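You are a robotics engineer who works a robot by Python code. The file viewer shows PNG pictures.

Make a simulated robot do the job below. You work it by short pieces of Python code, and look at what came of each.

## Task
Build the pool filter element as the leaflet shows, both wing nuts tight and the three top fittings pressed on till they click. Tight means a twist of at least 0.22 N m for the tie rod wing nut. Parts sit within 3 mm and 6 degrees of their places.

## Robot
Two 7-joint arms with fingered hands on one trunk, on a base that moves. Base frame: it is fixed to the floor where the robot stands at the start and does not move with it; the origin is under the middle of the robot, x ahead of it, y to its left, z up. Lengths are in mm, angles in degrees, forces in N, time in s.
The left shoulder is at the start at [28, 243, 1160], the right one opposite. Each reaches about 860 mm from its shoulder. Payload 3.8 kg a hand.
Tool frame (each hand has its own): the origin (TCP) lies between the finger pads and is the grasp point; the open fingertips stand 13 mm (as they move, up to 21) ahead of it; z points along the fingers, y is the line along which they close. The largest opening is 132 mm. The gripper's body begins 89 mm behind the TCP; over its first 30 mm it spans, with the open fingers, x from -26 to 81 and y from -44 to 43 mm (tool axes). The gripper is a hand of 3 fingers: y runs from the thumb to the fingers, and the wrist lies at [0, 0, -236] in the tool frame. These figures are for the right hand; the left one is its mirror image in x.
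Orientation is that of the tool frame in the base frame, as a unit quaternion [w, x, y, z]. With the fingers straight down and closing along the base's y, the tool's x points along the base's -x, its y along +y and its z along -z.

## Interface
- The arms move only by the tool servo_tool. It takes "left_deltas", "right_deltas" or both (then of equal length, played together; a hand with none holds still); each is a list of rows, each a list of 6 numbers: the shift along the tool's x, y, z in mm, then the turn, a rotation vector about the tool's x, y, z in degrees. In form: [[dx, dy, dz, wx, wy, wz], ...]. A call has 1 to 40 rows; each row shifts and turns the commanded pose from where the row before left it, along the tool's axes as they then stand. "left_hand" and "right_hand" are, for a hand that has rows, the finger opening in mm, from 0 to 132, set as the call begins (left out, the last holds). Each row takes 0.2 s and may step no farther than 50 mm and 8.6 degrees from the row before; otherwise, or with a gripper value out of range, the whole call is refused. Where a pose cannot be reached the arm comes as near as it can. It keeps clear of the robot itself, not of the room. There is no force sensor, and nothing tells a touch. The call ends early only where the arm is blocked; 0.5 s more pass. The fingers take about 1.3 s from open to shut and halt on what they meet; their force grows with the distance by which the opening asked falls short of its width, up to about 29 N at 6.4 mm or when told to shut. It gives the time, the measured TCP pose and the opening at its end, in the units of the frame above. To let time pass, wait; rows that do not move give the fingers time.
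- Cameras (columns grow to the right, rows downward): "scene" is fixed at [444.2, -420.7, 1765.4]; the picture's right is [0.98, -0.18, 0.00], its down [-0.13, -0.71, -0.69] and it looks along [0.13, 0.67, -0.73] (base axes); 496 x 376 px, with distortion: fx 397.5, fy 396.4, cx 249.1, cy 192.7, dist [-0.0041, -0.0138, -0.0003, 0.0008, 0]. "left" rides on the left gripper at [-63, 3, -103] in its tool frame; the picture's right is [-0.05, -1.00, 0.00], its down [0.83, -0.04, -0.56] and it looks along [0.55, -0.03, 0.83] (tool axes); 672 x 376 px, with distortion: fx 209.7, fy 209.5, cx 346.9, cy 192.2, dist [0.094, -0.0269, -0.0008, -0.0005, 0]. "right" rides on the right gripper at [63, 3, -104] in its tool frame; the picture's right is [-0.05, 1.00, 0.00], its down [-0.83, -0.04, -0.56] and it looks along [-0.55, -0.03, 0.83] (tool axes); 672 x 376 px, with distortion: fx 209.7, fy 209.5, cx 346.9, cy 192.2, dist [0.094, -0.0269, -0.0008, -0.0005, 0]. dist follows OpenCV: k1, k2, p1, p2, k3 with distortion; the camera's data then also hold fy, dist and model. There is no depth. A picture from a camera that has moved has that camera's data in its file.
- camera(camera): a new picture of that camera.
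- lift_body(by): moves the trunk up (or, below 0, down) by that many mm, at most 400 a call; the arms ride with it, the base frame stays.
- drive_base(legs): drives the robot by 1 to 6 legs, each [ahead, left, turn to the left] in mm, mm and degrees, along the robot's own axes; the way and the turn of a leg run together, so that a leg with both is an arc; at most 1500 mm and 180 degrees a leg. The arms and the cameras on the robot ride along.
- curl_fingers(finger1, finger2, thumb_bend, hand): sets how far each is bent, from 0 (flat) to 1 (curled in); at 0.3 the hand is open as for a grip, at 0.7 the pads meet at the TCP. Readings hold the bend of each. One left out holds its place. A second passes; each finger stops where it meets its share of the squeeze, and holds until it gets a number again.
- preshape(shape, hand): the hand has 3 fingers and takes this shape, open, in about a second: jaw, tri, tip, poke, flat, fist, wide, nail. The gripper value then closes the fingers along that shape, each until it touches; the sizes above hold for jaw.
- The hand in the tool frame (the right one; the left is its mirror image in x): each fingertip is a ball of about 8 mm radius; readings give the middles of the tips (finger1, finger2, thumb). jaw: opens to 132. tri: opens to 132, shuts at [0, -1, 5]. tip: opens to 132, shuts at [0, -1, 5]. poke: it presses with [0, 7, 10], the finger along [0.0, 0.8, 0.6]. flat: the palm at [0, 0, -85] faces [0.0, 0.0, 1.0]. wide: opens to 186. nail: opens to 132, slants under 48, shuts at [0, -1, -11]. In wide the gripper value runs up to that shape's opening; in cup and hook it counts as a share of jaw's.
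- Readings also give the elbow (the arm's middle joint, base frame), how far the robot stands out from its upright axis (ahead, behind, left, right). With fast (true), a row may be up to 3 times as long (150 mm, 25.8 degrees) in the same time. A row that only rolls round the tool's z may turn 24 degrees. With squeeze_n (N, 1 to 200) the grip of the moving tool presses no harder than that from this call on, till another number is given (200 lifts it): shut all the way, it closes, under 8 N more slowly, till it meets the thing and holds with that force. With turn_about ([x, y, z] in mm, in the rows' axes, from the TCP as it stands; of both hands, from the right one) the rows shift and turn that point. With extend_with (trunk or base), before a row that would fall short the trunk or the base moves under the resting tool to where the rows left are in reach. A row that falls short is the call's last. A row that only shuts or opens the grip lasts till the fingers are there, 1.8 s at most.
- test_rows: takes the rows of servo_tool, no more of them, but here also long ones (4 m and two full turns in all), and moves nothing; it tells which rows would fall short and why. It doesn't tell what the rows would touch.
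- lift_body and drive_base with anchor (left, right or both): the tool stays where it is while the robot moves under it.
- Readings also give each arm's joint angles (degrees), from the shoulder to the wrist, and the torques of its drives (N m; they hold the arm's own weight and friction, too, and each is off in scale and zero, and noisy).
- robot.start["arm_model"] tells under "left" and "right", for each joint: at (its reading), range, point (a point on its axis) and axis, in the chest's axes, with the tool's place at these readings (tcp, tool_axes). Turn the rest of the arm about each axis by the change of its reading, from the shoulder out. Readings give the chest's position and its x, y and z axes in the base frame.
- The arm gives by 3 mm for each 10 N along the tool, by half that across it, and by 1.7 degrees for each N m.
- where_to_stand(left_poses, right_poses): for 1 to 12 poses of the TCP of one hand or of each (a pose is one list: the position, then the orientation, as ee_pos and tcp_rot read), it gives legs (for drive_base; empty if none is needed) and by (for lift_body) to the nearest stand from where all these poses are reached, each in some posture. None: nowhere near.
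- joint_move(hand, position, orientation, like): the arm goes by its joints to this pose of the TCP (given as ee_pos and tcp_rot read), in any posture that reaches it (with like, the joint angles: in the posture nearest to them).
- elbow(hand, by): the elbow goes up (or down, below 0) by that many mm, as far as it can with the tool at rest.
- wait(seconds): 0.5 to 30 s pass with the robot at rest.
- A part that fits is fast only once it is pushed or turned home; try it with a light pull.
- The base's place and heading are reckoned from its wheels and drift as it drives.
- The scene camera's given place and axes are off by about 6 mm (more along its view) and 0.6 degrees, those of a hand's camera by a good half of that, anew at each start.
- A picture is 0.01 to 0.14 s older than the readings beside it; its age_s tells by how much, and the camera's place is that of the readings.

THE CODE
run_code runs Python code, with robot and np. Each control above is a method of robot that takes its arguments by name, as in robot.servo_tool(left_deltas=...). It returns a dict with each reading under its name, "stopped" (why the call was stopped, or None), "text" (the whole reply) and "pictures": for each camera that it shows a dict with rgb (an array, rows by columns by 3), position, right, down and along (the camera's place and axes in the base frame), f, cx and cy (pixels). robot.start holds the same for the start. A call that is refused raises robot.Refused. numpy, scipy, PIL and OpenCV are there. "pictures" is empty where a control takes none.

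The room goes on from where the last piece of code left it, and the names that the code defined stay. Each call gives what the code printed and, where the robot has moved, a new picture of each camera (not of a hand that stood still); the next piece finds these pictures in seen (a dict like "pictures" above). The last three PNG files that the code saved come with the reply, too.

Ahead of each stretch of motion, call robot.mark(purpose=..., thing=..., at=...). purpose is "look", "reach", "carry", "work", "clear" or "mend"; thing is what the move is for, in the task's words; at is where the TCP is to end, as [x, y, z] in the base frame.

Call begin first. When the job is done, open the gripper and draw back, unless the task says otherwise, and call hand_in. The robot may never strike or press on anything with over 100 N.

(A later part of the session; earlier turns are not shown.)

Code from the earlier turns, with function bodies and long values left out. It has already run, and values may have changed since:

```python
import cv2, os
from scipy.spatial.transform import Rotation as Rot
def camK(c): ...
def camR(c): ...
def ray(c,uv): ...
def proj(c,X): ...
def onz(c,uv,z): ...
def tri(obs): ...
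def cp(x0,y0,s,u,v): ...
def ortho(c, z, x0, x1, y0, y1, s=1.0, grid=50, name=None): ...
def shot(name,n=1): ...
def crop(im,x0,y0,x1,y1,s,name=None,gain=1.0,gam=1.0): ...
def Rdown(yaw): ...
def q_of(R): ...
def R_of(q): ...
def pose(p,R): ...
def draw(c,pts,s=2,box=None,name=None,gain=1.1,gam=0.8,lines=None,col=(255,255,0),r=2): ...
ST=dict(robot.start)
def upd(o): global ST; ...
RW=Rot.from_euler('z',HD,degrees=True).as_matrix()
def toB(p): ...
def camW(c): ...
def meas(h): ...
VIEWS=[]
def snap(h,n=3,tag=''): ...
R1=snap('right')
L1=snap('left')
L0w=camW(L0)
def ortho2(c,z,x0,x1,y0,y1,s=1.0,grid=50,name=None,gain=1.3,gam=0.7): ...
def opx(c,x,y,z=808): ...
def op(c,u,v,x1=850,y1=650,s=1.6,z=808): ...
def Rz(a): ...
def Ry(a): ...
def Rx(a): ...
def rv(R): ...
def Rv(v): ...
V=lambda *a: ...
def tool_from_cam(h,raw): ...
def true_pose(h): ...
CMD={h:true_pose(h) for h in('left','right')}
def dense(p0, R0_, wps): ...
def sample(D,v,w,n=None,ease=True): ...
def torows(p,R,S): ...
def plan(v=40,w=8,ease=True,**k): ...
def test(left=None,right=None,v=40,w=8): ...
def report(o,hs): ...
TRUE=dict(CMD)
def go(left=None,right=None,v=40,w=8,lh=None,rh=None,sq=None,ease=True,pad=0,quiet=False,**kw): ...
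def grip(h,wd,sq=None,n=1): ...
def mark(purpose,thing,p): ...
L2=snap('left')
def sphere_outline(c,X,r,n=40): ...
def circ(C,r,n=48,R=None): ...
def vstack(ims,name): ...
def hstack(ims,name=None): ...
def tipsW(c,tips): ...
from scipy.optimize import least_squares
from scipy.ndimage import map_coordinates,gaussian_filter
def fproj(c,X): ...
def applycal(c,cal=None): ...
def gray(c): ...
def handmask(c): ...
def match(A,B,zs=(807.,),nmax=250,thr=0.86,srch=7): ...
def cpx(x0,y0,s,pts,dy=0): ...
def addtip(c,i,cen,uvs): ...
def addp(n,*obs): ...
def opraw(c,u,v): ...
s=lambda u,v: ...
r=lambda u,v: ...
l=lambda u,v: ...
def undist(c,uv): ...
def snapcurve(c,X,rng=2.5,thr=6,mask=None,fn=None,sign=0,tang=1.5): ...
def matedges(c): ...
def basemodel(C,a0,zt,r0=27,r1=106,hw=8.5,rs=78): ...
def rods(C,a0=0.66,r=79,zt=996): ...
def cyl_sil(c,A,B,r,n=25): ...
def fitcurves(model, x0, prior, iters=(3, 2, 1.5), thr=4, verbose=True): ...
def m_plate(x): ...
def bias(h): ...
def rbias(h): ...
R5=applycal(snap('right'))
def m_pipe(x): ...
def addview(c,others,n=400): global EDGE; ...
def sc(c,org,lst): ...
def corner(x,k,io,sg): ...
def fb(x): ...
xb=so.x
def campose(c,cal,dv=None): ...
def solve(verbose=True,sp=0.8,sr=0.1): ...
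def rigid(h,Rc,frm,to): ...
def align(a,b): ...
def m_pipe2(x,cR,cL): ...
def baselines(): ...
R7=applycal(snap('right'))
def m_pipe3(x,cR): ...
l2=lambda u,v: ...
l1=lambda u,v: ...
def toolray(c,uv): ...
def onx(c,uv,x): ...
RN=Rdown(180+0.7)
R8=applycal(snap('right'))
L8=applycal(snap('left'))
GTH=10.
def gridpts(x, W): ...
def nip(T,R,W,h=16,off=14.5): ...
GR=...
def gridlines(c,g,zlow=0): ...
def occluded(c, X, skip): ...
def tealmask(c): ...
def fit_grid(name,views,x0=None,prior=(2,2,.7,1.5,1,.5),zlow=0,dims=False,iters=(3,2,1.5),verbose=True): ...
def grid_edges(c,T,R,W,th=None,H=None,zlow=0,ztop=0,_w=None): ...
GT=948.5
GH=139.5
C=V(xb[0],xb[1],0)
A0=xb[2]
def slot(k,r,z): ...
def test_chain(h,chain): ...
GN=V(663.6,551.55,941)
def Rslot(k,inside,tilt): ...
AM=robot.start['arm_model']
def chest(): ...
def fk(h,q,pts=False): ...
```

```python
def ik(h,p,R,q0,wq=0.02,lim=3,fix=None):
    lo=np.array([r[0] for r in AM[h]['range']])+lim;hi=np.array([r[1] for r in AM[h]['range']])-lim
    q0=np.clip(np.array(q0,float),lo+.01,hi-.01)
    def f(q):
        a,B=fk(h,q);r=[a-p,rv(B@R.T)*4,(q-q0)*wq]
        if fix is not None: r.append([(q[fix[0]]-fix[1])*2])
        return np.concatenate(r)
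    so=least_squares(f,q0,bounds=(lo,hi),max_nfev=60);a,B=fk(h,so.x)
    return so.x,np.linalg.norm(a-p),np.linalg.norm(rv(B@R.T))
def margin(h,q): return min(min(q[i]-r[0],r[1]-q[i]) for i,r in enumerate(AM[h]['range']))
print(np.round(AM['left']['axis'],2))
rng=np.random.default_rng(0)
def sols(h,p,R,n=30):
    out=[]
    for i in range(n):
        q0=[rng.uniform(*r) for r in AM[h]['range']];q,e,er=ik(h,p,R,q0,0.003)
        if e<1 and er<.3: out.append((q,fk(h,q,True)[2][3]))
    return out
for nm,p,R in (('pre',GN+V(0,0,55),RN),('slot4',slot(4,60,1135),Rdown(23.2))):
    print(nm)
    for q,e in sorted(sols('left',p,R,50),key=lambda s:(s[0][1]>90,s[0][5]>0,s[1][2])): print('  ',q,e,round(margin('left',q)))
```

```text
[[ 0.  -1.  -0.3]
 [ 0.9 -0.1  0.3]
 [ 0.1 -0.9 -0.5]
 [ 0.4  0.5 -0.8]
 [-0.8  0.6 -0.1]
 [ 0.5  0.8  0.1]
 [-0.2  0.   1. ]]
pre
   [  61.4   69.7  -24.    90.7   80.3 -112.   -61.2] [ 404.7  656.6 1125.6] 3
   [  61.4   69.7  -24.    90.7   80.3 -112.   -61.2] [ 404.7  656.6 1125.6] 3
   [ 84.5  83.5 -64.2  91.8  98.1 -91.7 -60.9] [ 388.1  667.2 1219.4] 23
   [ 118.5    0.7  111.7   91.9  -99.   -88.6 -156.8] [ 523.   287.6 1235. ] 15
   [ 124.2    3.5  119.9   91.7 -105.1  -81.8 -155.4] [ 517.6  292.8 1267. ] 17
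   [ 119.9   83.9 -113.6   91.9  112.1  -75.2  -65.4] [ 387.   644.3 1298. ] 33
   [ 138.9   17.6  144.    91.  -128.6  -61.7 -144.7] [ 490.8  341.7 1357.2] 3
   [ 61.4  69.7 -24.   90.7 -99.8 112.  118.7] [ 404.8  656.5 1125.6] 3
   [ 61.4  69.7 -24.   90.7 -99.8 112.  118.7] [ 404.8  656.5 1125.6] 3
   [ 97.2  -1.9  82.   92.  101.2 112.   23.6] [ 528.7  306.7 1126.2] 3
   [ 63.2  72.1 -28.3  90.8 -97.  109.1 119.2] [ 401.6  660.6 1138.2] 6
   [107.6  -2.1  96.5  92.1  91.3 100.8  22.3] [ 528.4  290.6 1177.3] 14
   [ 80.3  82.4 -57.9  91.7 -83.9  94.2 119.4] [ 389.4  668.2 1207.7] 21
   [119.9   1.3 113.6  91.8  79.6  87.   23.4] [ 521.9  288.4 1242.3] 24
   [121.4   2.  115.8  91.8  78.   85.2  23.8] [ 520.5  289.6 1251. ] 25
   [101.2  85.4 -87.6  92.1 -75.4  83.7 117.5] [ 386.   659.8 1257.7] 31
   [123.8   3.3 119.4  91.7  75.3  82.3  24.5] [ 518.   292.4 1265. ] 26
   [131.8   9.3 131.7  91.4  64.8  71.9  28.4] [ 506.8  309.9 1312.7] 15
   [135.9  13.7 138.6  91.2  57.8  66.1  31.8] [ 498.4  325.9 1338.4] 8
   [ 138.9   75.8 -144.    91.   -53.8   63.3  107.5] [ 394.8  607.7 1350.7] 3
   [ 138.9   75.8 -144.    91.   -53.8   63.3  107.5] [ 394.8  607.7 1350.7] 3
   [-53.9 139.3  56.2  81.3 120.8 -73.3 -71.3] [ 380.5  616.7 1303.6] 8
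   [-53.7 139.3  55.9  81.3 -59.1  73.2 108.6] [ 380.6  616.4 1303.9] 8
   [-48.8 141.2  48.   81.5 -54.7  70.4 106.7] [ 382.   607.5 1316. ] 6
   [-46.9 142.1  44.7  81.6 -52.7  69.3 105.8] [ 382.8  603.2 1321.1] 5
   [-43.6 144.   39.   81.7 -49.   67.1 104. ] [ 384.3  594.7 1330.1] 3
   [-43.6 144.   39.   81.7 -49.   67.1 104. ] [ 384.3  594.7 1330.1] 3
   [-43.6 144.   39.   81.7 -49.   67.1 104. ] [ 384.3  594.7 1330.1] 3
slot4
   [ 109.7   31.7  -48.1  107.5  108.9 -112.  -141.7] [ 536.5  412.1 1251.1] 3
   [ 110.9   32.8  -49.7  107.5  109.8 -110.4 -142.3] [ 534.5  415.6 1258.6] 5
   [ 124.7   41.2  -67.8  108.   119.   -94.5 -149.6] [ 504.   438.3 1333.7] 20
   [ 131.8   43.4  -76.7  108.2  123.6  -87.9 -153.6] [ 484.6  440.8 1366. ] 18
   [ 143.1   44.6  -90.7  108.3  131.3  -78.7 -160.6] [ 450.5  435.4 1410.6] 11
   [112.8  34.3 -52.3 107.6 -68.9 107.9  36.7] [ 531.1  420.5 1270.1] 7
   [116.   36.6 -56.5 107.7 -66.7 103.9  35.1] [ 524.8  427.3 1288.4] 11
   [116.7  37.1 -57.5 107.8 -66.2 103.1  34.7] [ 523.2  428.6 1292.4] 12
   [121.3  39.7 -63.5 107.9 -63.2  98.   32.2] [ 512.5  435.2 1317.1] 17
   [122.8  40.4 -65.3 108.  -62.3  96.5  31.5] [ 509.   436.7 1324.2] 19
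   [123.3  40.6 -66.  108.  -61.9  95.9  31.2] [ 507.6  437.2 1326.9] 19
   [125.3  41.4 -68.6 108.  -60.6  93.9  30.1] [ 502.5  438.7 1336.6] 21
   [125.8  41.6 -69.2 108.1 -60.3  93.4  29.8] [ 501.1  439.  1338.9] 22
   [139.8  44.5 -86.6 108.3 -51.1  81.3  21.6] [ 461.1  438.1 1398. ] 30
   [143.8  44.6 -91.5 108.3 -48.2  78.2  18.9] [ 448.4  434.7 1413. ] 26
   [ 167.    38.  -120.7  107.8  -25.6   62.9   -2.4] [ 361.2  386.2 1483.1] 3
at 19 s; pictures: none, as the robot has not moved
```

```python
q0=np.array(ST['left_joint angles'])
def jpath(q0,q1,h='left'):
    for s_ in np.linspace(0,1,9):
        p,R,Pj,_=fk(h,q0+s_*(q1-q0),True);print('  %.2f'%s_,p,'tilt %.0f'%np.degrees(np.arccos(-R[2,2])),'wrist',Pj[5],'elbow',Pj[3])
for z,j1 in ((1000,120),(1040,120),(1040,135)):
    q1,e,er=ik('left',V(663,551,z),RN,[120,84,-114,92,-68,75,115],fix=(0,j1));print(q1,e);jpath(q0,q1)
```

```text
[ 120.    84.1 -113.1   91.9  -67.9   75.8  114.8] 0.00012929050430689003
  0.00 [661.6 551.4 996.2] tilt 1 wrist [ 661.4  552.5 1232.6] elbow [ 381.9  598.5 1328.5]
  0.12 [ 640.8  647.2 1056.9] tilt 7 wrist [ 616.6  629.4 1291.4] elbow [ 324.   624.4 1353.4]
  0.25 [ 604.7  713.6 1076.2] tilt 10 wrist [ 566.9  696.9 1308.9] elbow [ 273.6  652.8 1347.2]
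  0.38 [ 578.6  741.8 1055.3] tilt 11 wrist [ 535.   742.4 1287.6] elbow [ 244.3  679.1 1318.1]
  0.50 [ 576.4  730.  1014.4] tilt 12 wrist [ 534.6  755.9 1245.6] elbow [ 243.3  698.  1280.3]
  0.62 [595.1 686.3 977.8] tilt 14 wrist [ 563.5  734.  1207.2] elbow [ 268.9  705.1 1249.7]
  0.75 [621.5 628.3 960.9] tilt 14 wrist [ 605.9  682.6 1190.4] elbow [ 311.3  697.9 1239.4]
  0.88 [645.2 577.4 968. ] tilt 9 wrist [ 643.2  615.8 1201.3] elbow [ 355.6  676.9 1256. ]
  1.00 [ 663.  551. 1000.] tilt 1 wrist [ 663.1  551.  1236.4] elbow [ 385.9  644.8 1298.5]
[ 120.    85.2 -106.3   90.2  -68.2   83.2  114.7] 0.0011543257908629135
  0.00 [661.6 551.4 996.2] tilt 1 wrist [ 661.4  552.5 1232.6] elbow [ 381.9  598.5 1328.5]
  0.12 [ 641.5  643.6 1061.3] tilt 7 wrist [ 617.8  626.1 1295.8] elbow [ 324.5  623.5 1354.1]
  0.25 [ 605.9  707.9 1086.1] tilt 10 wrist [ 568.9  691.5 1319. ] elbow [ 274.1  651.2 1349. ]
  0.38 [ 579.6  736.5 1071.7] tilt 10 wrist [ 536.8  737.1 1304.2] elbow [ 244.3  677.3 1321.3]
  0.50 [ 576.6  727.6 1037.2] tilt 12 wrist [ 535.4  753.  1268.6] elbow [ 242.2  696.4 1284.6]
  0.62 [ 594.5  687.9 1006. ] tilt 14 wrist [ 563.2  734.8 1235.6] elbow [ 266.3  704.2 1254.5]
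  0.75 [621.2 633.  993.4] tilt 14 wrist [ 605.5  686.5 1223.2] elbow [ 307.4  698.  1244. ]
  0.88 [ 645.6  582.  1004.6] tilt 9 wrist [ 643.4  619.9 1238. ] elbow [ 350.8  678.  1259.8]
  1.00 [ 663.  551. 1040.] tilt 1 wrist [ 663.1  551.  1276.4] elbow [ 380.9  646.9 1301. ]
[ 135.    81.5 -128.4   89.8  -60.4   75.6  111. ] 0.0023940692612084164
  0.00 [661.6 551.4 996.2] tilt 1 wrist [ 661.4  552.5 1232.6] elbow [ 381.9  598.5 1328.5]
  0.12 [ 639.3  652.  1062. ] tilt 8 wrist [ 612.8  636.1 1296.4] elbow [ 319.8  625.5 1355.1]
  0.25 [ 601.1  718.6 1079.9] tilt 11 wrist [ 559.3  708.7 1312.4] elbow [ 267.   655.6 1346.2]
  0.38 [ 577.4  741.1 1053.9] tilt 12 wrist [ 528.8  754.9 1284.8] elbow [ 239.9  682.7 1313. ]
  0.50 [ 581.4  718.8 1010.9] tilt 16 wrist [ 535.7  763.3 1238.6] elbow [ 245.4  700.5 1273.7]
  0.62 [605.1 665.  978.9] tilt 18 wrist [ 573.2  732.6 1203.1] elbow [ 278.8  704.  1247.4]
  0.75 [631.6 603.5 971.7] tilt 18 wrist [ 619.4  673.8 1197.1] elbow [ 325.2  691.4 1248. ]
  0.88 [651.5 560.  991.7] tilt 11 wrist [ 653.2  606.4 1223.5] elbow [ 365.2  664.5 1279.7]
  1.00 [ 663.  551. 1040.] tilt 1 wrist [ 663.1  551.  1276.4] elbow [ 380.4  628.2 1336.3]
at 19 s; pictures: none, as the robot has not moved
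```

```python
for pe,j1 in ((V(663,551,1035),85),(V(663,551,1035),95),(V(663,551,1035),105)):
    q1,e,er=ik('left',pe,RN,[100,84,-90,92,-75,85,115],fix=(0,j1));print(q1,round(e,2))
    Ps=np.array([fk('left',q0+s_*(q1-q0))[0] for s_ in np.linspace(0,1,41)]);print('  max off',np.linalg.norm(Ps[:,:2]-pe[:2],axis=1).max(),'zmin',Ps[1:,2].min(),Ps[Ps[:,2].argmin()],'zmax',Ps[:,2].max())
```

```text
[ 85.   82.9 -57.8  90.2 -81.9  98.6 119.1] 0.0
  max off 193.79569070882792 zmin 1010.0075513146078 [661.6 551.4 996.2] zmax 1085.955219220947
[ 95.   85.  -72.3  90.5 -77.6  93.4 118.2] 0.0
  max off 196.84733759675743 zmin 1009.4683166684274 [661.6 551.4 996.2] zmax 1086.5024720940146
[105.   85.8 -86.3  90.6 -73.9  88.8 117. ] 0.0
  max off 200.82162380973145 zmin 1003.3639061989061 [661.6 551.4 996.2] zmax 1086.607712692834
at 19 s; pictures: none, as the robot has not moved
```

```python
def jmove(h,p,R,like):
    o=upd(robot.joint_move(hand=h,position=[float(x) for x in toB(p)],orientation=q_of(RW@R),like=[float(x) for x in like]))
    CMD[h]=(np.array(p,float),R);report(o,[h]);return o
o=go(left=[(V(664,553,1036),RN)],quiet=True)
o=jmove('left',V(663.6,551.6,1036),RN,[92,84.5,-68,90.4,-79,95,118.5])
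L9=applycal(snap('left'))
o=test_chain('left',[[(GN,RN)],[(V(663,551,1135),RN,40),(V(570,350,1135),Rdown(100),40),(slot(4,60,1135),Rdown(23.2),30),(slot(4,60,951),Rdown(23.2))]])
for k,ins,t in((6,False,12),(5,True,12),(1,True,12),(2,False,12),(7,False,0),(0,False,0),(3,True,0)):
    R=Rslot(k,ins,t);print(k,end=' ')
    test_chain('left',[[(V(600,480,1100),Rdown(90),0),(V(550,400,1120),Rdown(0),0),(slot(k,85,1120),R,0),(slot(k,85,951),R)]])
```

```text
left t=24.8 at [ 664.5  551.5 1035.7] err [ 0.9 -0.1 -0.3] rot [-0.22, 0.04, 0.37] read- [-1.   0.8 -0.2] w 32.9 tips [[-11.6, 24.9, 6.2], [12.3, 25.4, 6.5], [0.1, -26.4, 4.0]]
    j [89.6, 83.9, -65.1, 89.8, -79.6, 95.9, 118.5] tq [12.12, 6.37, 6.0, -0.3, 0.05, 0.03, 0.05] chest [ 176.8  155.7 1166. ]
10 every row is in reach
6 12 every row is in reach
5 12 every row is in reach
1 13 every row is in reach
2 13 every row is in reach
7 11 every row is in reach
0 10 every row is in reach
3 10 every row is in reach
at 25 s; pictures: scene, left
```

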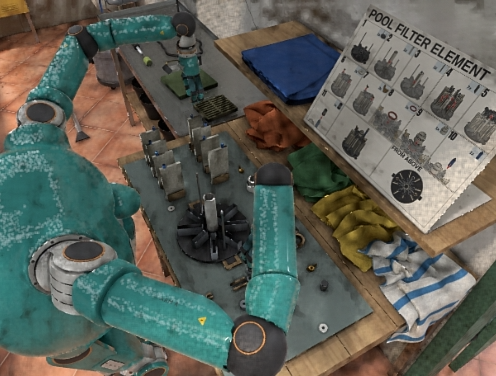

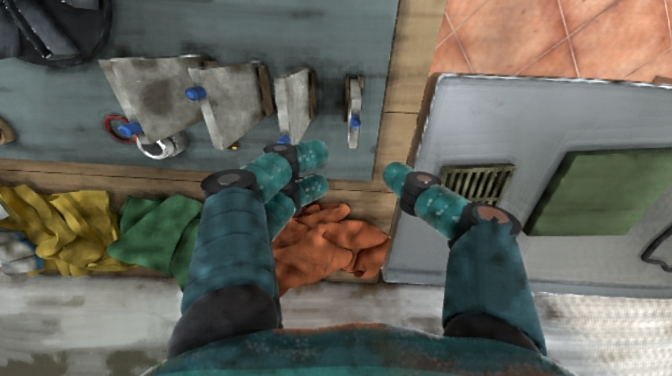

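```python
def comp(h,p,R): return (np.array(p,float)-bias(h),rbias(h).T@R)
print(fit_grid('narrow',[L9],zlow=32,prior=(2,2,.3,1,.5,.3)))
o=go(left=[comp('left',GN,RN)],v=30)
L10=applycal(snap('left'))
x=fit_grid('narrow',[L10],zlow=32,prior=(2,2,.3,1,.5,.3))
```

```text
[659.01, 551.93, 948.5, 0.46, 0.44, 0.05] +- [0.32, 0.17, 0.3, 0.4, 0.19, 0.29] [(0, 13, 0.06, 0.2), (1, 6, 0.08, 0.08), (2, 22, 0.07, 0.13), (3, 15, 0.24, 0.25)]
[659.  551.9 948.5   0.5   0.4   0.1]
left t=26.2 at [663.4 550.8 940.2] err [ 0.7 -0.9 -1.1] rot [-0.0, -0.02, 0.06] read- [-1.7  0.5  0.1] w 32.9 tips [[-11.6, 24.9, 6.2], [12.3, 25.4, 6.5], [0.1, -26.4, 4.0]]
    j [79.9, 82.2, -67.7, 92.8, -84.7, 84.4, 119.4] tq [11.92, 7.49, 5.54, -0.3, -0.04, -0.03, 0.0] chest [ 176.8  155.6 1166. ]
[659.88, 552.35, 948.49, 0.58, -0.01, 0.01] +- [0.33, 0.14, 0.29, 0.28, 0.16, 0.29] [(0, 21, 0.04, 0.3), (1, 6, -0.03, 0.18), (2, 20, 0.01, 0.16), (3, 10, 0.46, 0.73)]
at 26 s; pictures: scene, left
```

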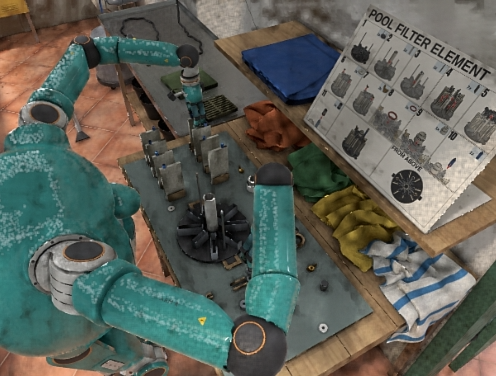

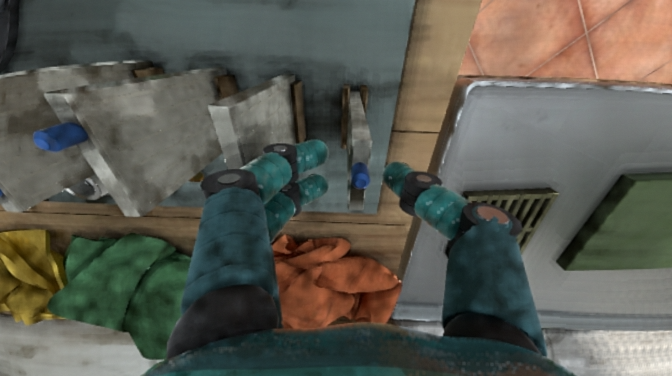

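```python
p,R=CMD['left']
o=go(left=[(p+V(0,0.9,0.3),R)],lh=0,sq=20,pad=1)
L11=applycal(snap('left'))
x=fit_grid('narrow',[L11],zlow=32,prior=(2,2,.3,1,1,.3))
g=dict(x=x,W=44.3)
hstack([draw(L11,None,7,(310,70,410,230),None,1.4,.7,lines=gridlines(L11,g)),crop(L11['rgb'],310,70,410,230,7,None,1.4,.7)],'b.png')
```

```text
left t=27.9 at [663.8 552.1 941.5] err [ 1.1 -0.5 -0.1] rot [-0.03, -0.03, 0.26] read- [-1.4 -0.1 -2.1] w 5.8 tips [[-12.5, 9.4, 4.6], [12.4, 9.6, 5.2], [-0.1, -11.7, 3.7]]
    j [79.9, 82.3, -67.6, 92.6, -84.6, 84.5, 119.2] tq [12.03, 7.6, 5.87, -0.52, -0.03, 0.06, -0.04] chest [ 176.9  155.6 1166. ]
[660.12, 553.82, 948.57, -0.4, -0.4, -0.06] +- [0.34, 0.16, 0.3, 0.5, 0.26, 0.3] [(1, 6, 0.13, 0.17), (2, 21, -0.03, 0.07), (3, 10, 0.16, 0.26)]
at 28 s; pictures: scene, left, b.png
```

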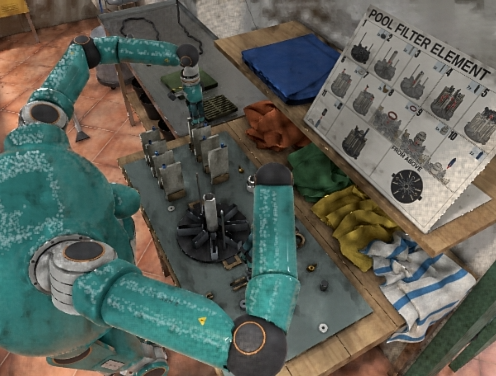

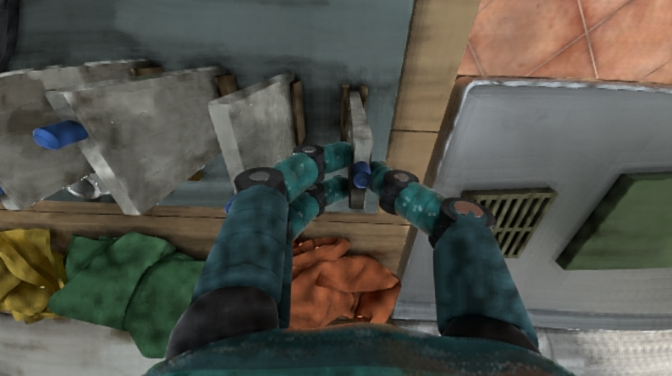

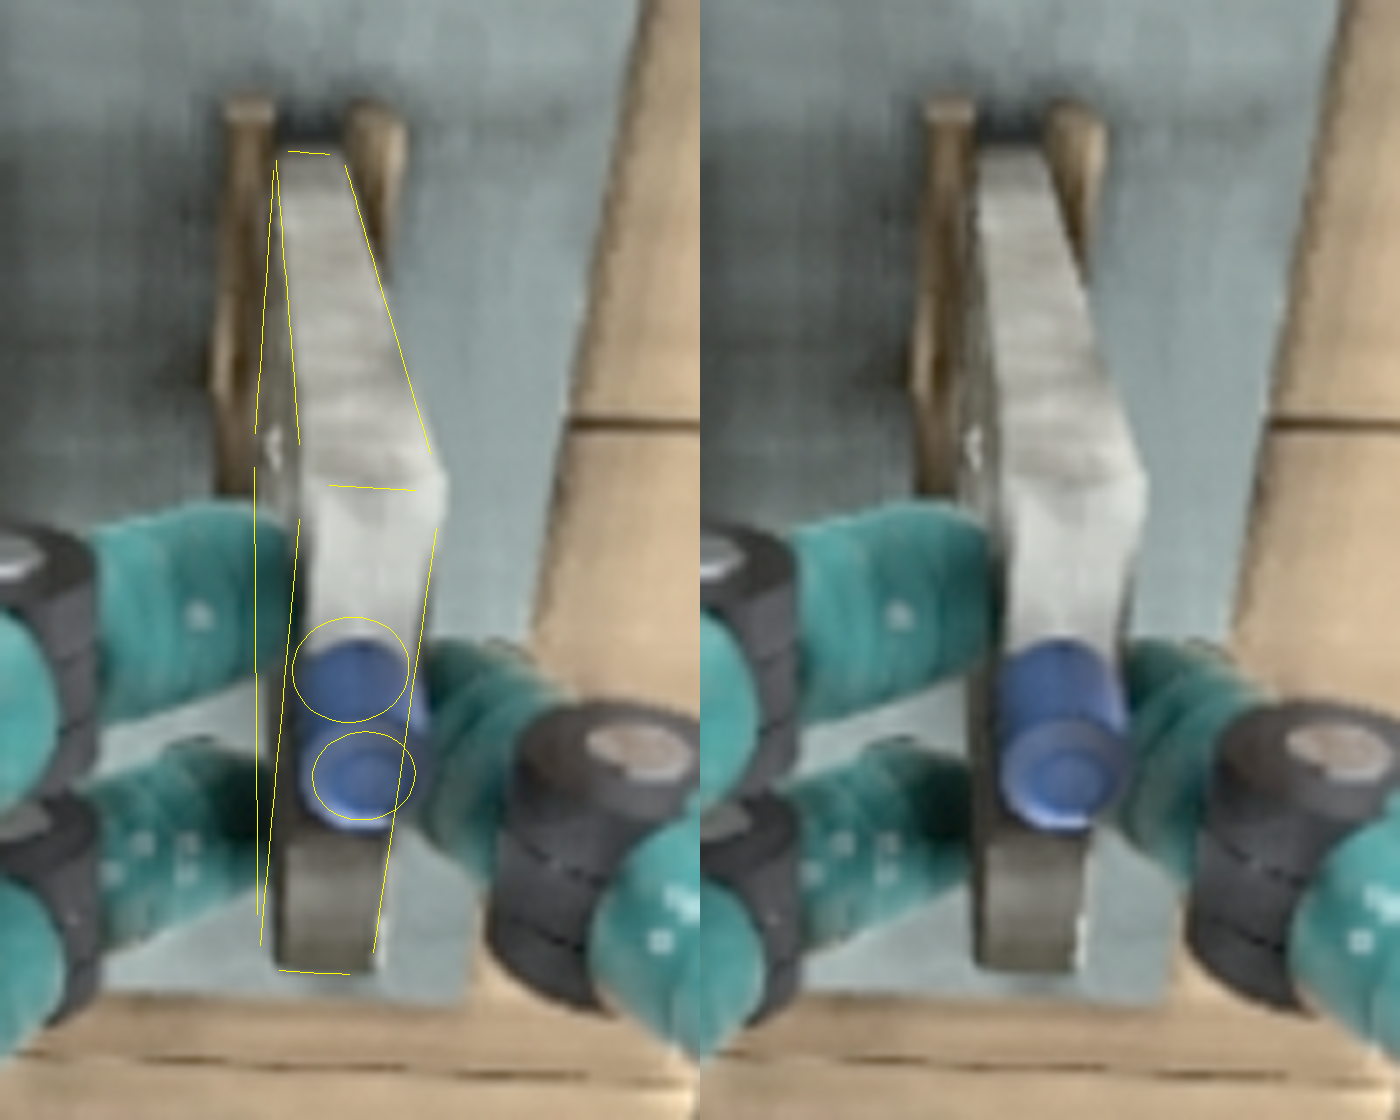

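```python
def inhand(c,x,W):
    p,R=c['tool'];dv=c.get('dv',np.zeros(6));p=p+dv[:3];R=Rv(dv[3:])@R
    T,Rg=gridpts(x,W);return R.T@(T-p),R.T@Rg
def tcp_for(ih,T,Rg):
    R=Rg@ih[1].T;return T-R@ih[0],R
RC={k:(55.87 if k==4 else 66.7) for k in range(8)}
def slotpose(k,zb): return slot(k,RC[k],zb+GH),Rz(A0+22.5+45*k)
GR['narrow']['W']=44.3
x=np.array([660.0,553.7,948.5,0.9,-0.4,0]);IH=inhand(L11,x,44.3);print(IH[0])
GR['narrow']['t0']=ST['time']
ph,Rh=comp('left',*tcp_for(IH,*slotpose(4,872)));print(ph)
mark('carry','narrow grid',tcp_for(IH,*slotpose(4,819))[0])
p,R=CMD['left']
o=go(left=[(V(p[0],p[1],1115),R,40),(V(530,380,1115),Rdown(110),60),(V(472,240,1105),Rdown(55),50),(V(ph[0],ph[1],1060),Rh,25),(ph,Rh)],v=45)
L12=applycal(snap('left'));R12=applycal(snap('right'));S12=applycal(snap('scene'))
```

```text
[-3.8 -1.7 -7. ]
[ 491.   144.  1004.6]
left t=33.6 at [ 491.6  143.9 1005.9] err [ 0.6 -0.1  1.3] rot [0.12, 0.11, 0.19] read- [-0.7  0.6  0. ] w 5.8 tips [[-12.5, 9.4, 4.6], [12.4, 9.6, 5.2], [-0.1, -11.9, 3.4]]
    j [102.5, 35.0, -64.6, 118.3, -82.1, 95.7, 38.4] tq [13.62, 4.34, 5.21, -0.18, -0.04, -0.06, -0.04] chest [ 177.8  156.3 1164.4]
at 34 s; pictures: scene, left
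```

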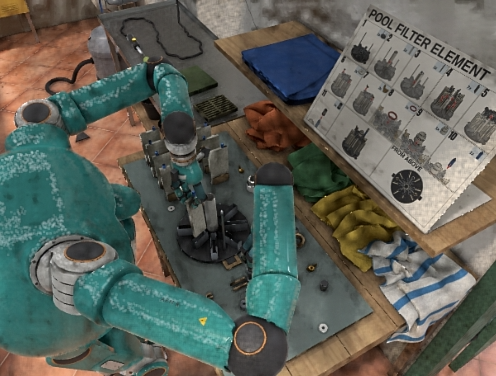

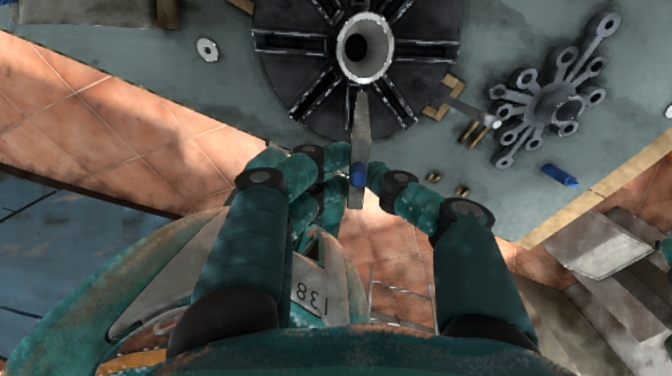

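```python
def slot_segs():
    out=[]
    for k in range(8):
        r0=xb[4];r1=xb[7] if k==4 else xb[5];hw=xb[6];Z=Rz(A0+22.5+45*k);O=V(C[0],C[1],xb[3])
        for a,b,n in(((r0+1,hw),(r1-1,hw),50),((r0+1,-hw),(r1-1,-hw),50),((r0,-hw+1),(r0,hw-1),9),((r1,-hw+1),(r1,hw-1),9)):
            out.append((k,O+(V(*a,0)+np.linspace(0,1,n)[:,None]*(V(*b,0)-V(*a,0)))@Z.T))
    return out
def cyl_occ(c,X,cen,r,z0,z1):
    o=c['position'];D=X-o;a=(D[:,:2]**2).sum(1);b=((o[:2]-cen[:2])*D[:,:2]).sum(1);cc=((o[:2]-cen[:2])**2).sum()-r*r
    dd=b*b-a*cc;ok=dd>0;sq=np.sqrt(np.maximum(dd,0));t0=(-b-sq)/a;t1=(-b+sq)/a
    ta=(z1-o[2])/D[:,2];tb=(z0-o[2])/D[:,2];lo=np.maximum(t0,np.minimum(ta,tb));hi=np.minimum(t1,np.maximum(ta,tb))
    return ok&(lo<hi)&(lo<1)&(hi>0)
def box_occ(c,X,gx,W,m=1.5):
    T,R=gridpts(gx,W);o=R.T@(c['position']-T);D=(X-T)@R-o
    lo=V(-W/2-m,-5-m,-GH-m);hi=V(W/2+m,5+m,m)
    with np.errstate(divide='ignore',invalid='ignore'): t1=(lo-o)/D;t2=(hi-o)/D
    a=np.minimum(t1,t2).max(1);b=np.maximum(t1,t2).min(1);return (a<b)&(a<1)&(b>0)
def register(c,held=None,verbose=True,prior=(1.2,1.2,.7,.08,.08,.15)):
    g=c['rgb'].astype(np.float32).mean(2);dv=np.zeros(6);c['dv']=dv;applycal(c);mk=tealmask(c)
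    for rng in(2.75,1.75):
        obs=[]
        for k,X in slot_segs():
            occ=occluded(c,X,None)|cyl_occ(c,X,C,19,819,973)
            for rd in rods(C,A0): occ|=cyl_occ(c,X,rd[0],4.5,819,996)
            if held is not None: occ|=box_occ(c,X,*held,m=3)
            U=fproj(c,X);T=U[-1]-U[0];L=np.linalg.norm(T)
            if L<3: continue
            T/=L;N=V(T[1],-T[0]);kk=np.arange(-rng-2,rng+2.01,.25);last=None
            for X_,u,oc in zip(X,U,occ):
                if oc or not(5<u[0]<666 and 4<u[1]<371) or not mk[int(u[1]),int(u[0])]: continue
                if last is not None and np.linalg.norm(u-last)<1.2: continue
                Pp=u+kk[:,None]*N;pr=gaussian_filter(map_coordinates(g,[Pp[:,1],Pp[:,0]],order=1),1.5)
                i=pr[8:-8].argmax()+8
                if i in(8,len(pr)-9): continue
                if pr[i]-max(pr[i-7],pr[i+7])<14 or max(pr[i-7],pr[i+7])>0.72*pr[i]: continue
                d=(pr[i-1]-pr[i+1])/(2*(pr[i-1]+pr[i+1]-2*pr[i]));obs.append((X_,u+(kk[i]+.25*d)*N,N));last=u
        if len(obs)<8: print('few rim points',len(obs));return None
        Xo=np.array([o_[0] for o_ in obs]);Uo=np.array([o_[1] for o_ in obs]);No=np.array([o_[2] for o_ in obs])
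        def f(d,full=False):
            c['dv']=d;applycal(c);r=((fproj(c,Xo)-Uo)*No).sum(1)
            if full:return r
            r=r/.5;return np.r_[.6*r/(1+(r/1.5)**2)**.35,d/np.array(prior)]
        so=least_squares(f,c['dv'].copy(),x_scale=prior);r=f(so.x,True)
    cov=np.linalg.inv(so.jac.T@so.jac);c['rim']=Uo
    if verbose: print('reg',c['name'],len(obs),'dv',np.round(so.x,2).tolist(),'mad',round(float(np.median(abs(r))),2))
    return so.x
def predict(c,ih):
    p,R=c['tool'];dv=c.get('dv',np.zeros(6));p=p+dv[:3];R=Rv(dv[3:])@R
    T=p+R@ih[0];Rg=R@ih[1];e=Rot.from_matrix(Rg).as_euler('ZXY',degrees=True);return np.r_[T,e]
xg=predict(L12,IH);print(xg)
register(L12,(xg,44.3));register(R12,(xg,44.3));xg=predict(L12,IH)
def show(cL,cR,xg,W,k,name='a.png'):
    g=dict(x=xg,W=W);ims=[]
    for c,hw,hh,s_ in((cL,50,75,7),(cR,45,65,8)):
        u=fproj(c,slot(k,RC[k],851 if c is cR else 870));u=u+V(0,20 if c is cL else 15)
        x0=int(np.clip(u[0]-hw,0,672-2*hw));y0=int(np.clip(u[1]-hh,0,376-2*hh));box=(x0,y0,x0+2*hw,y0+2*hh)
        ims.append(draw(c,None,s_,box,None,1.6,.65,lines=gridlines(c,g)+baselines()[:8]))
    hstack(ims,name)
show(L12,R12,xg,44.3,4)
hstack([crop(L12['rgb'],310,70,410,230,7,None,1.6,.65),crop(R12['rgb'],340,200,440,360,7,None,1.6,.65)],'b.png')
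```

```text
[ 495.8  143.9 1012.9 -156.8   -0.2   -0.1]
reg left 246 dv [-1.47, 0.73, -1.61, -0.0, 0.03, -0.0] mad 0.66
reg right 41 dv [-0.65, 1.41, 0.47, 0.05, 0.01, 0.02] mad 0.51
at 34 s; pictures: a.png, b.png
```

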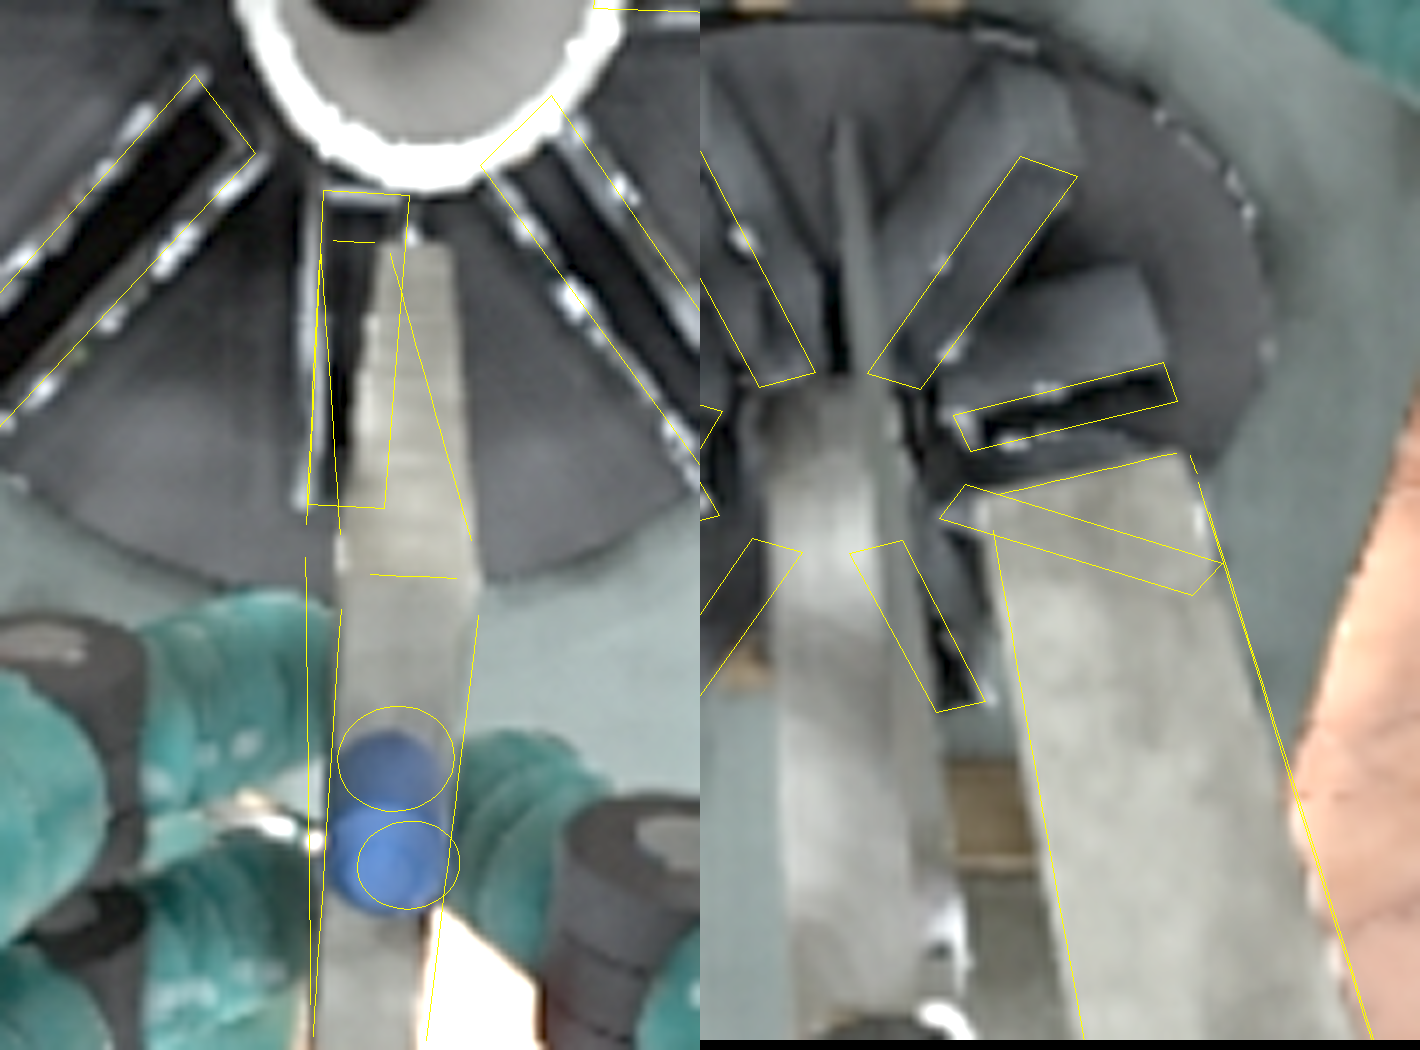

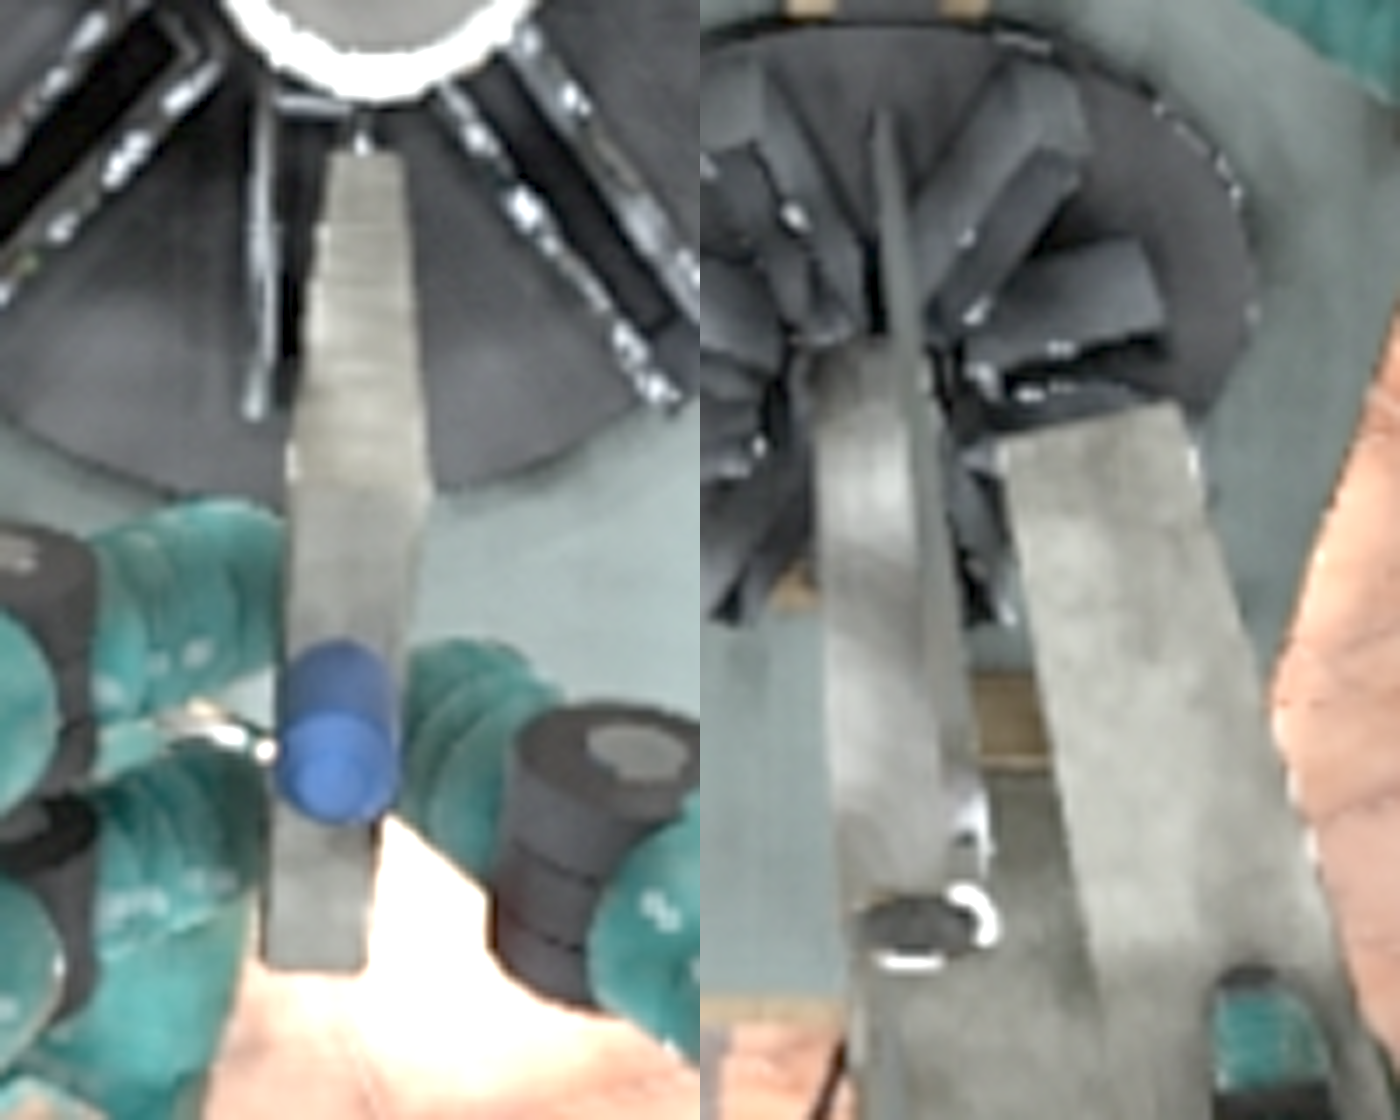

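```python
def register(c,held=None,verbose=True,prior=(1.2,1.2,.7,.08,.08,.15,.6)):
    g=c['rgb'].astype(np.float32).mean(2);c['dv']=np.zeros(6);applycal(c);mk=tealmask(c);dw=0.
    for rng in(3,2,1.5):
        obs=[]
        for j,(k,X) in enumerate(slot_segs()):
            out=Rz(A0+22.5+45*k)@[V(0,1,0),V(0,-1,0),V(-1,0,0),V(1,0,0)][j%4]
            occ=occluded(c,X,None)|cyl_occ(c,X,C,19,819,973)
            for rd in rods(C,A0): occ|=cyl_occ(c,X,rd[0],4.5,819,996)
            if held is not None: occ|=box_occ(c,X,*held,m=3)
            U=fproj(c,X+dw*out);T=U[-1]-U[0];L=np.linalg.norm(T)
            if L<3: continue
            T/=L;N=V(T[1],-T[0]);kk=np.arange(-rng-2,rng+2.01,.25);last=None
            for X_,u,oc in zip(X,U,occ):
                if oc or not(5<u[0]<666 and 4<u[1]<371) or not mk[int(u[1]),int(u[0])]: continue
                if last is not None and np.linalg.norm(u-last)<1.2: continue
                Pp=u+kk[:,None]*N;pr=gaussian_filter(map_coordinates(g,[Pp[:,1],Pp[:,0]],order=1),1.5)
                i=pr[8:-8].argmax()+8
                if i in(8,len(pr)-9): continue
                if pr[i]-max(pr[i-7],pr[i+7])<14 or max(pr[i-7],pr[i+7])>0.72*pr[i]: continue
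                d=(pr[i-1]-pr[i+1])/(2*(pr[i-1]+pr[i+1]-2*pr[i]));obs.append((X_,u+(kk[i]+.25*d)*N,N,out));last=u
        if len(obs)<8: print('few rim points',len(obs));return None
        Xo,Uo,No,Oo=[np.array([o_[i] for o_ in obs]) for i in range(4)]
        def f(d,full=False):
            c['dv']=d[:6].copy();applycal(c);r=((fproj(c,Xo+d[6]*Oo)-Uo)*No).sum(1)
            if full:return r
            r=r/.5;return np.r_[.5*r/(1+(r/1.5)**2)**.35,d/np.array(prior)]
        so=least_squares(f,np.r_[c['dv'],dw],x_scale=prior);r=f(so.x,True);dw=so.x[6]
    c['rim']=Uo
    if verbose: print('reg',c['name'],len(obs),'dv',np.round(so.x,2).tolist(),'mad',round(float(np.median(abs(r))),2))
    return so.x
xg[4]+=4;xg[:2]+=(Rz(xg[3])@V(0,-.8,0))[:2]
register(L12,(xg,44.3));register(R12,(xg,44.3))
GR['narrow']['t1']=1e8
def fit_held(name,views,x0,prior=(1.5,1.5,.8,.7,3,1),iters=(3,2,1.5),zlow=0,verbose=True):
    return fit_grid(name,views,x0=x0,prior=prior,iters=iters,zlow=zlow,verbose=verbose)
x1=fit_held('narrow',[L12],xg);x2=fit_held('narrow',[L12,R12],x1)
def foot(x): T,R=gridpts(x,0);return T+R@V(0,0,-GH)
print(foot(x1),foot(x2),slot(4,RC[4],0))
show(L12,R12,x2,44.3,4)
```

```text
reg left 274 dv [-1.57, 0.95, -0.17, 0.01, 0.02, -0.03, 0.65] mad 0.39
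reg right 41 dv [-0.45, 1.23, 0.46, 0.04, 0.01, 0.01, -0.22] mad 0.49
[493.36, 145.04, 1012.42, -157.1, 3.65, 0.56] +- [0.49, 0.3, 0.61, 0.32, 0.13, 0.29] [(0, 6, 0.16, 0.16), (1, 22, 0.12, 0.14), (2, 22, -0.27, 0.27), (3, 6, -0.36, 0.84), (4, 9, 0.02, 0.2), (5, 2, -0.07, 0.07)]
[495.06, 146.14, 1015.0, -157.51, 3.51, 0.23] +- [0.26, 0.18, 0.3, 0.32, 0.12, 0.19] [(0, 6, -0.05, 0.08), (1, 22, -0.03, 0.14), (2, 22, 0.23, 0.34), (3, 5, -0.24, 0.53), (4, 10, -0.14, 0.17), (6, 17, -0.42, 0.44), (7, 6, 0.16, 0.16), (8, 19, 0.06, 0.15), (10, 16, 0.37, 0.37)]
[498.1 137.4 873.2] [498.9 138.5 875.8] [496.2 143.5   0. ]
at 34 s; pictures: a.png
```

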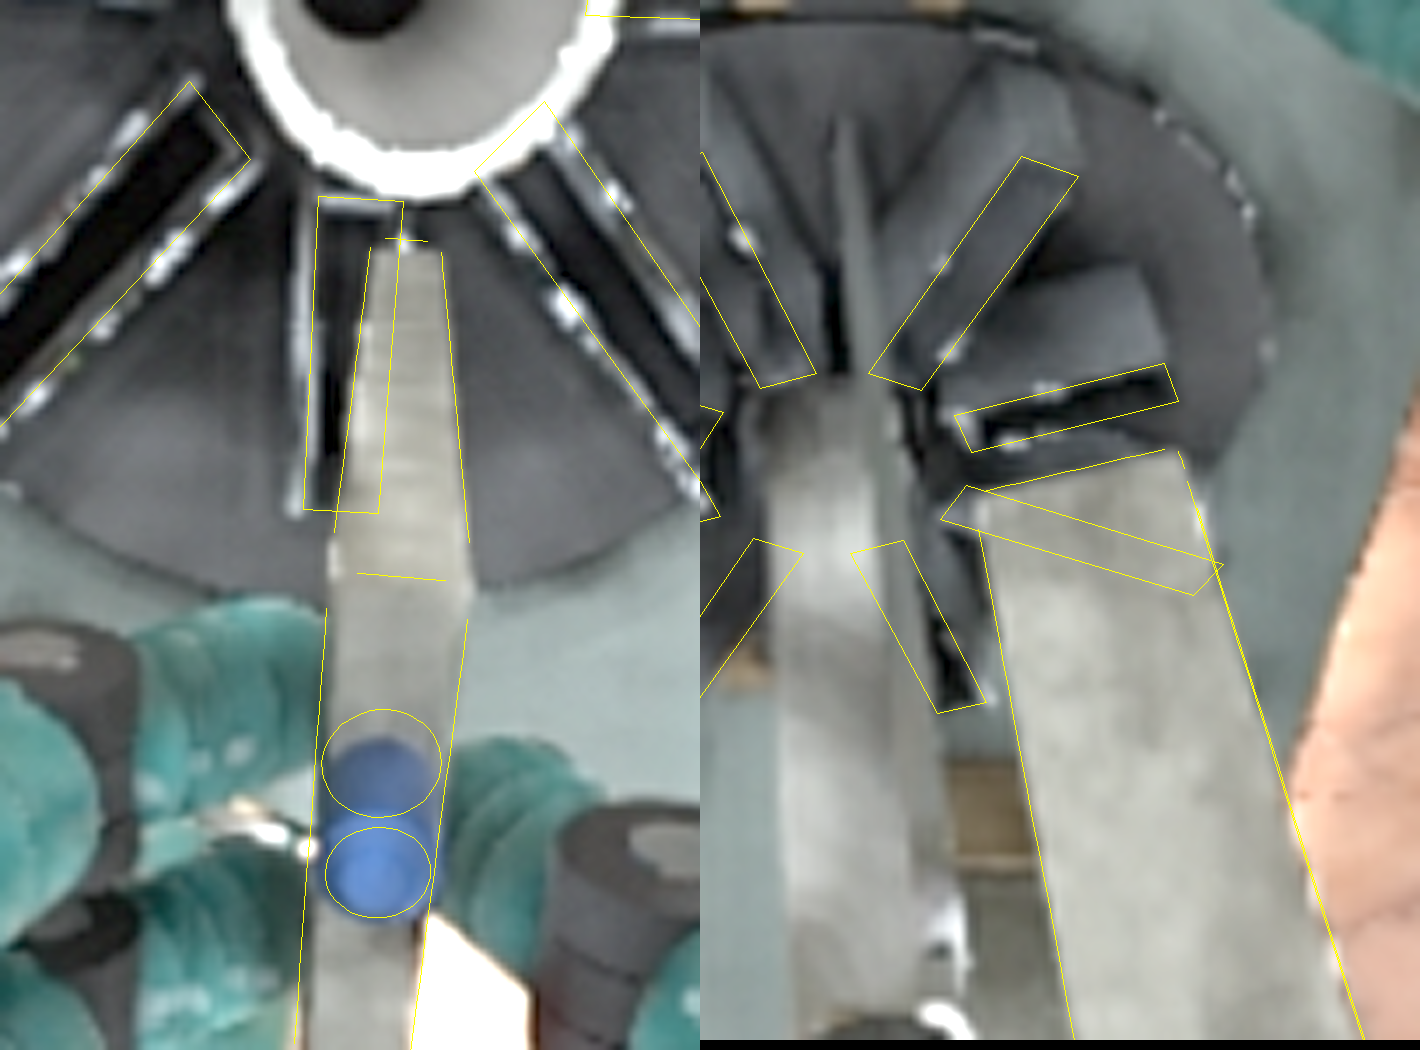

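```python
def correct(c,x,k,zb,h='left'):
    # rigid move of the commanded pose so that the grid (pose x in view c's registered frame) gets to the slot pose
    T,Rg=gridpts(x,0);Tt,Rt=slotpose(k,zb);Rc=Rt@Rg.T
    dv=c.get('dv',np.zeros(6));pt=c['tool'][0]+dv[:3]
    return CMD[h][0]+(Rc@(pt-T)+Tt-pt),Rc@CMD[h][1]
def slot_err(x,k):
    Z=Rz(A0+22.5+45*k);f=foot(x);e=Z.T@(f-slot(k,RC[k],0));ya=(x[3]-(A0+22.5+45*k)+180)%360-180
    return 'foot radial %.1f lateral %.1f z %.1f | yaw %.1f lean %.1f pitch %.1f'%(e[0],e[1],e[2],ya,x[4],x[5])
xm=x1.copy();xm[:2]+=(Rz(x1[3])@V(-0.4,0,0))[:2]
IH=inhand(L12,x1,44.3)
o=go(left=[correct(L12,xm,4,856)],v=10,w=2)
L13=applycal(snap('left'));R13=applycal(snap('right'));R13['dv']=R8['dv'].copy();applycal(R13)
register(L13,(predict(L13,IH),44.3));x1=fit_held('narrow',[L13],predict(L13,IH),prior=(1,1,.5,.5,2,.5));print(slot_err(x1,4))
show(L13,R13,x1,44.3,4)
```

```text
left t=34.6 at [494.7 143.2 990.5] err [1.4 0.6 2.8] rot [-0.02, -0.23, -0.2] read- [-0.7  0.1 -1.3] w 5.8 tips [[-12.5, 9.4, 4.6], [12.4, 9.6, 5.2], [-0.1, -11.9, 3.4]]
    j [102.0, 32.7, -67.1, 115.2, -82.5, 96.6, 37.2] tq [13.81, 3.73, 5.47, -0.24, -0.02, 0.03, -0.04] chest [ 177.7  156.5 1164.4]
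reg left 244 dv [-1.31, 0.82, -0.3, 0.0, 0.01, 0.24, 0.58] mad 0.43
[497.03, 143.71, 996.83, -156.83, 0.36, -0.27] +- [0.38, 0.24, 0.43, 0.33, 0.15, 0.2] [(0, 4, -0.02, 0.03), (1, 22, 0.15, 0.25), (2, 16, -0.31, 0.35), (3, 6, 0.17, 0.21), (4, 8, -0.0, 0.17)]
foot radial -0.2 lateral 1.0 z 857.3 | yaw -0.1 lean 0.4 pitch -0.3
at 35 s; pictures: scene, left, a.png
```

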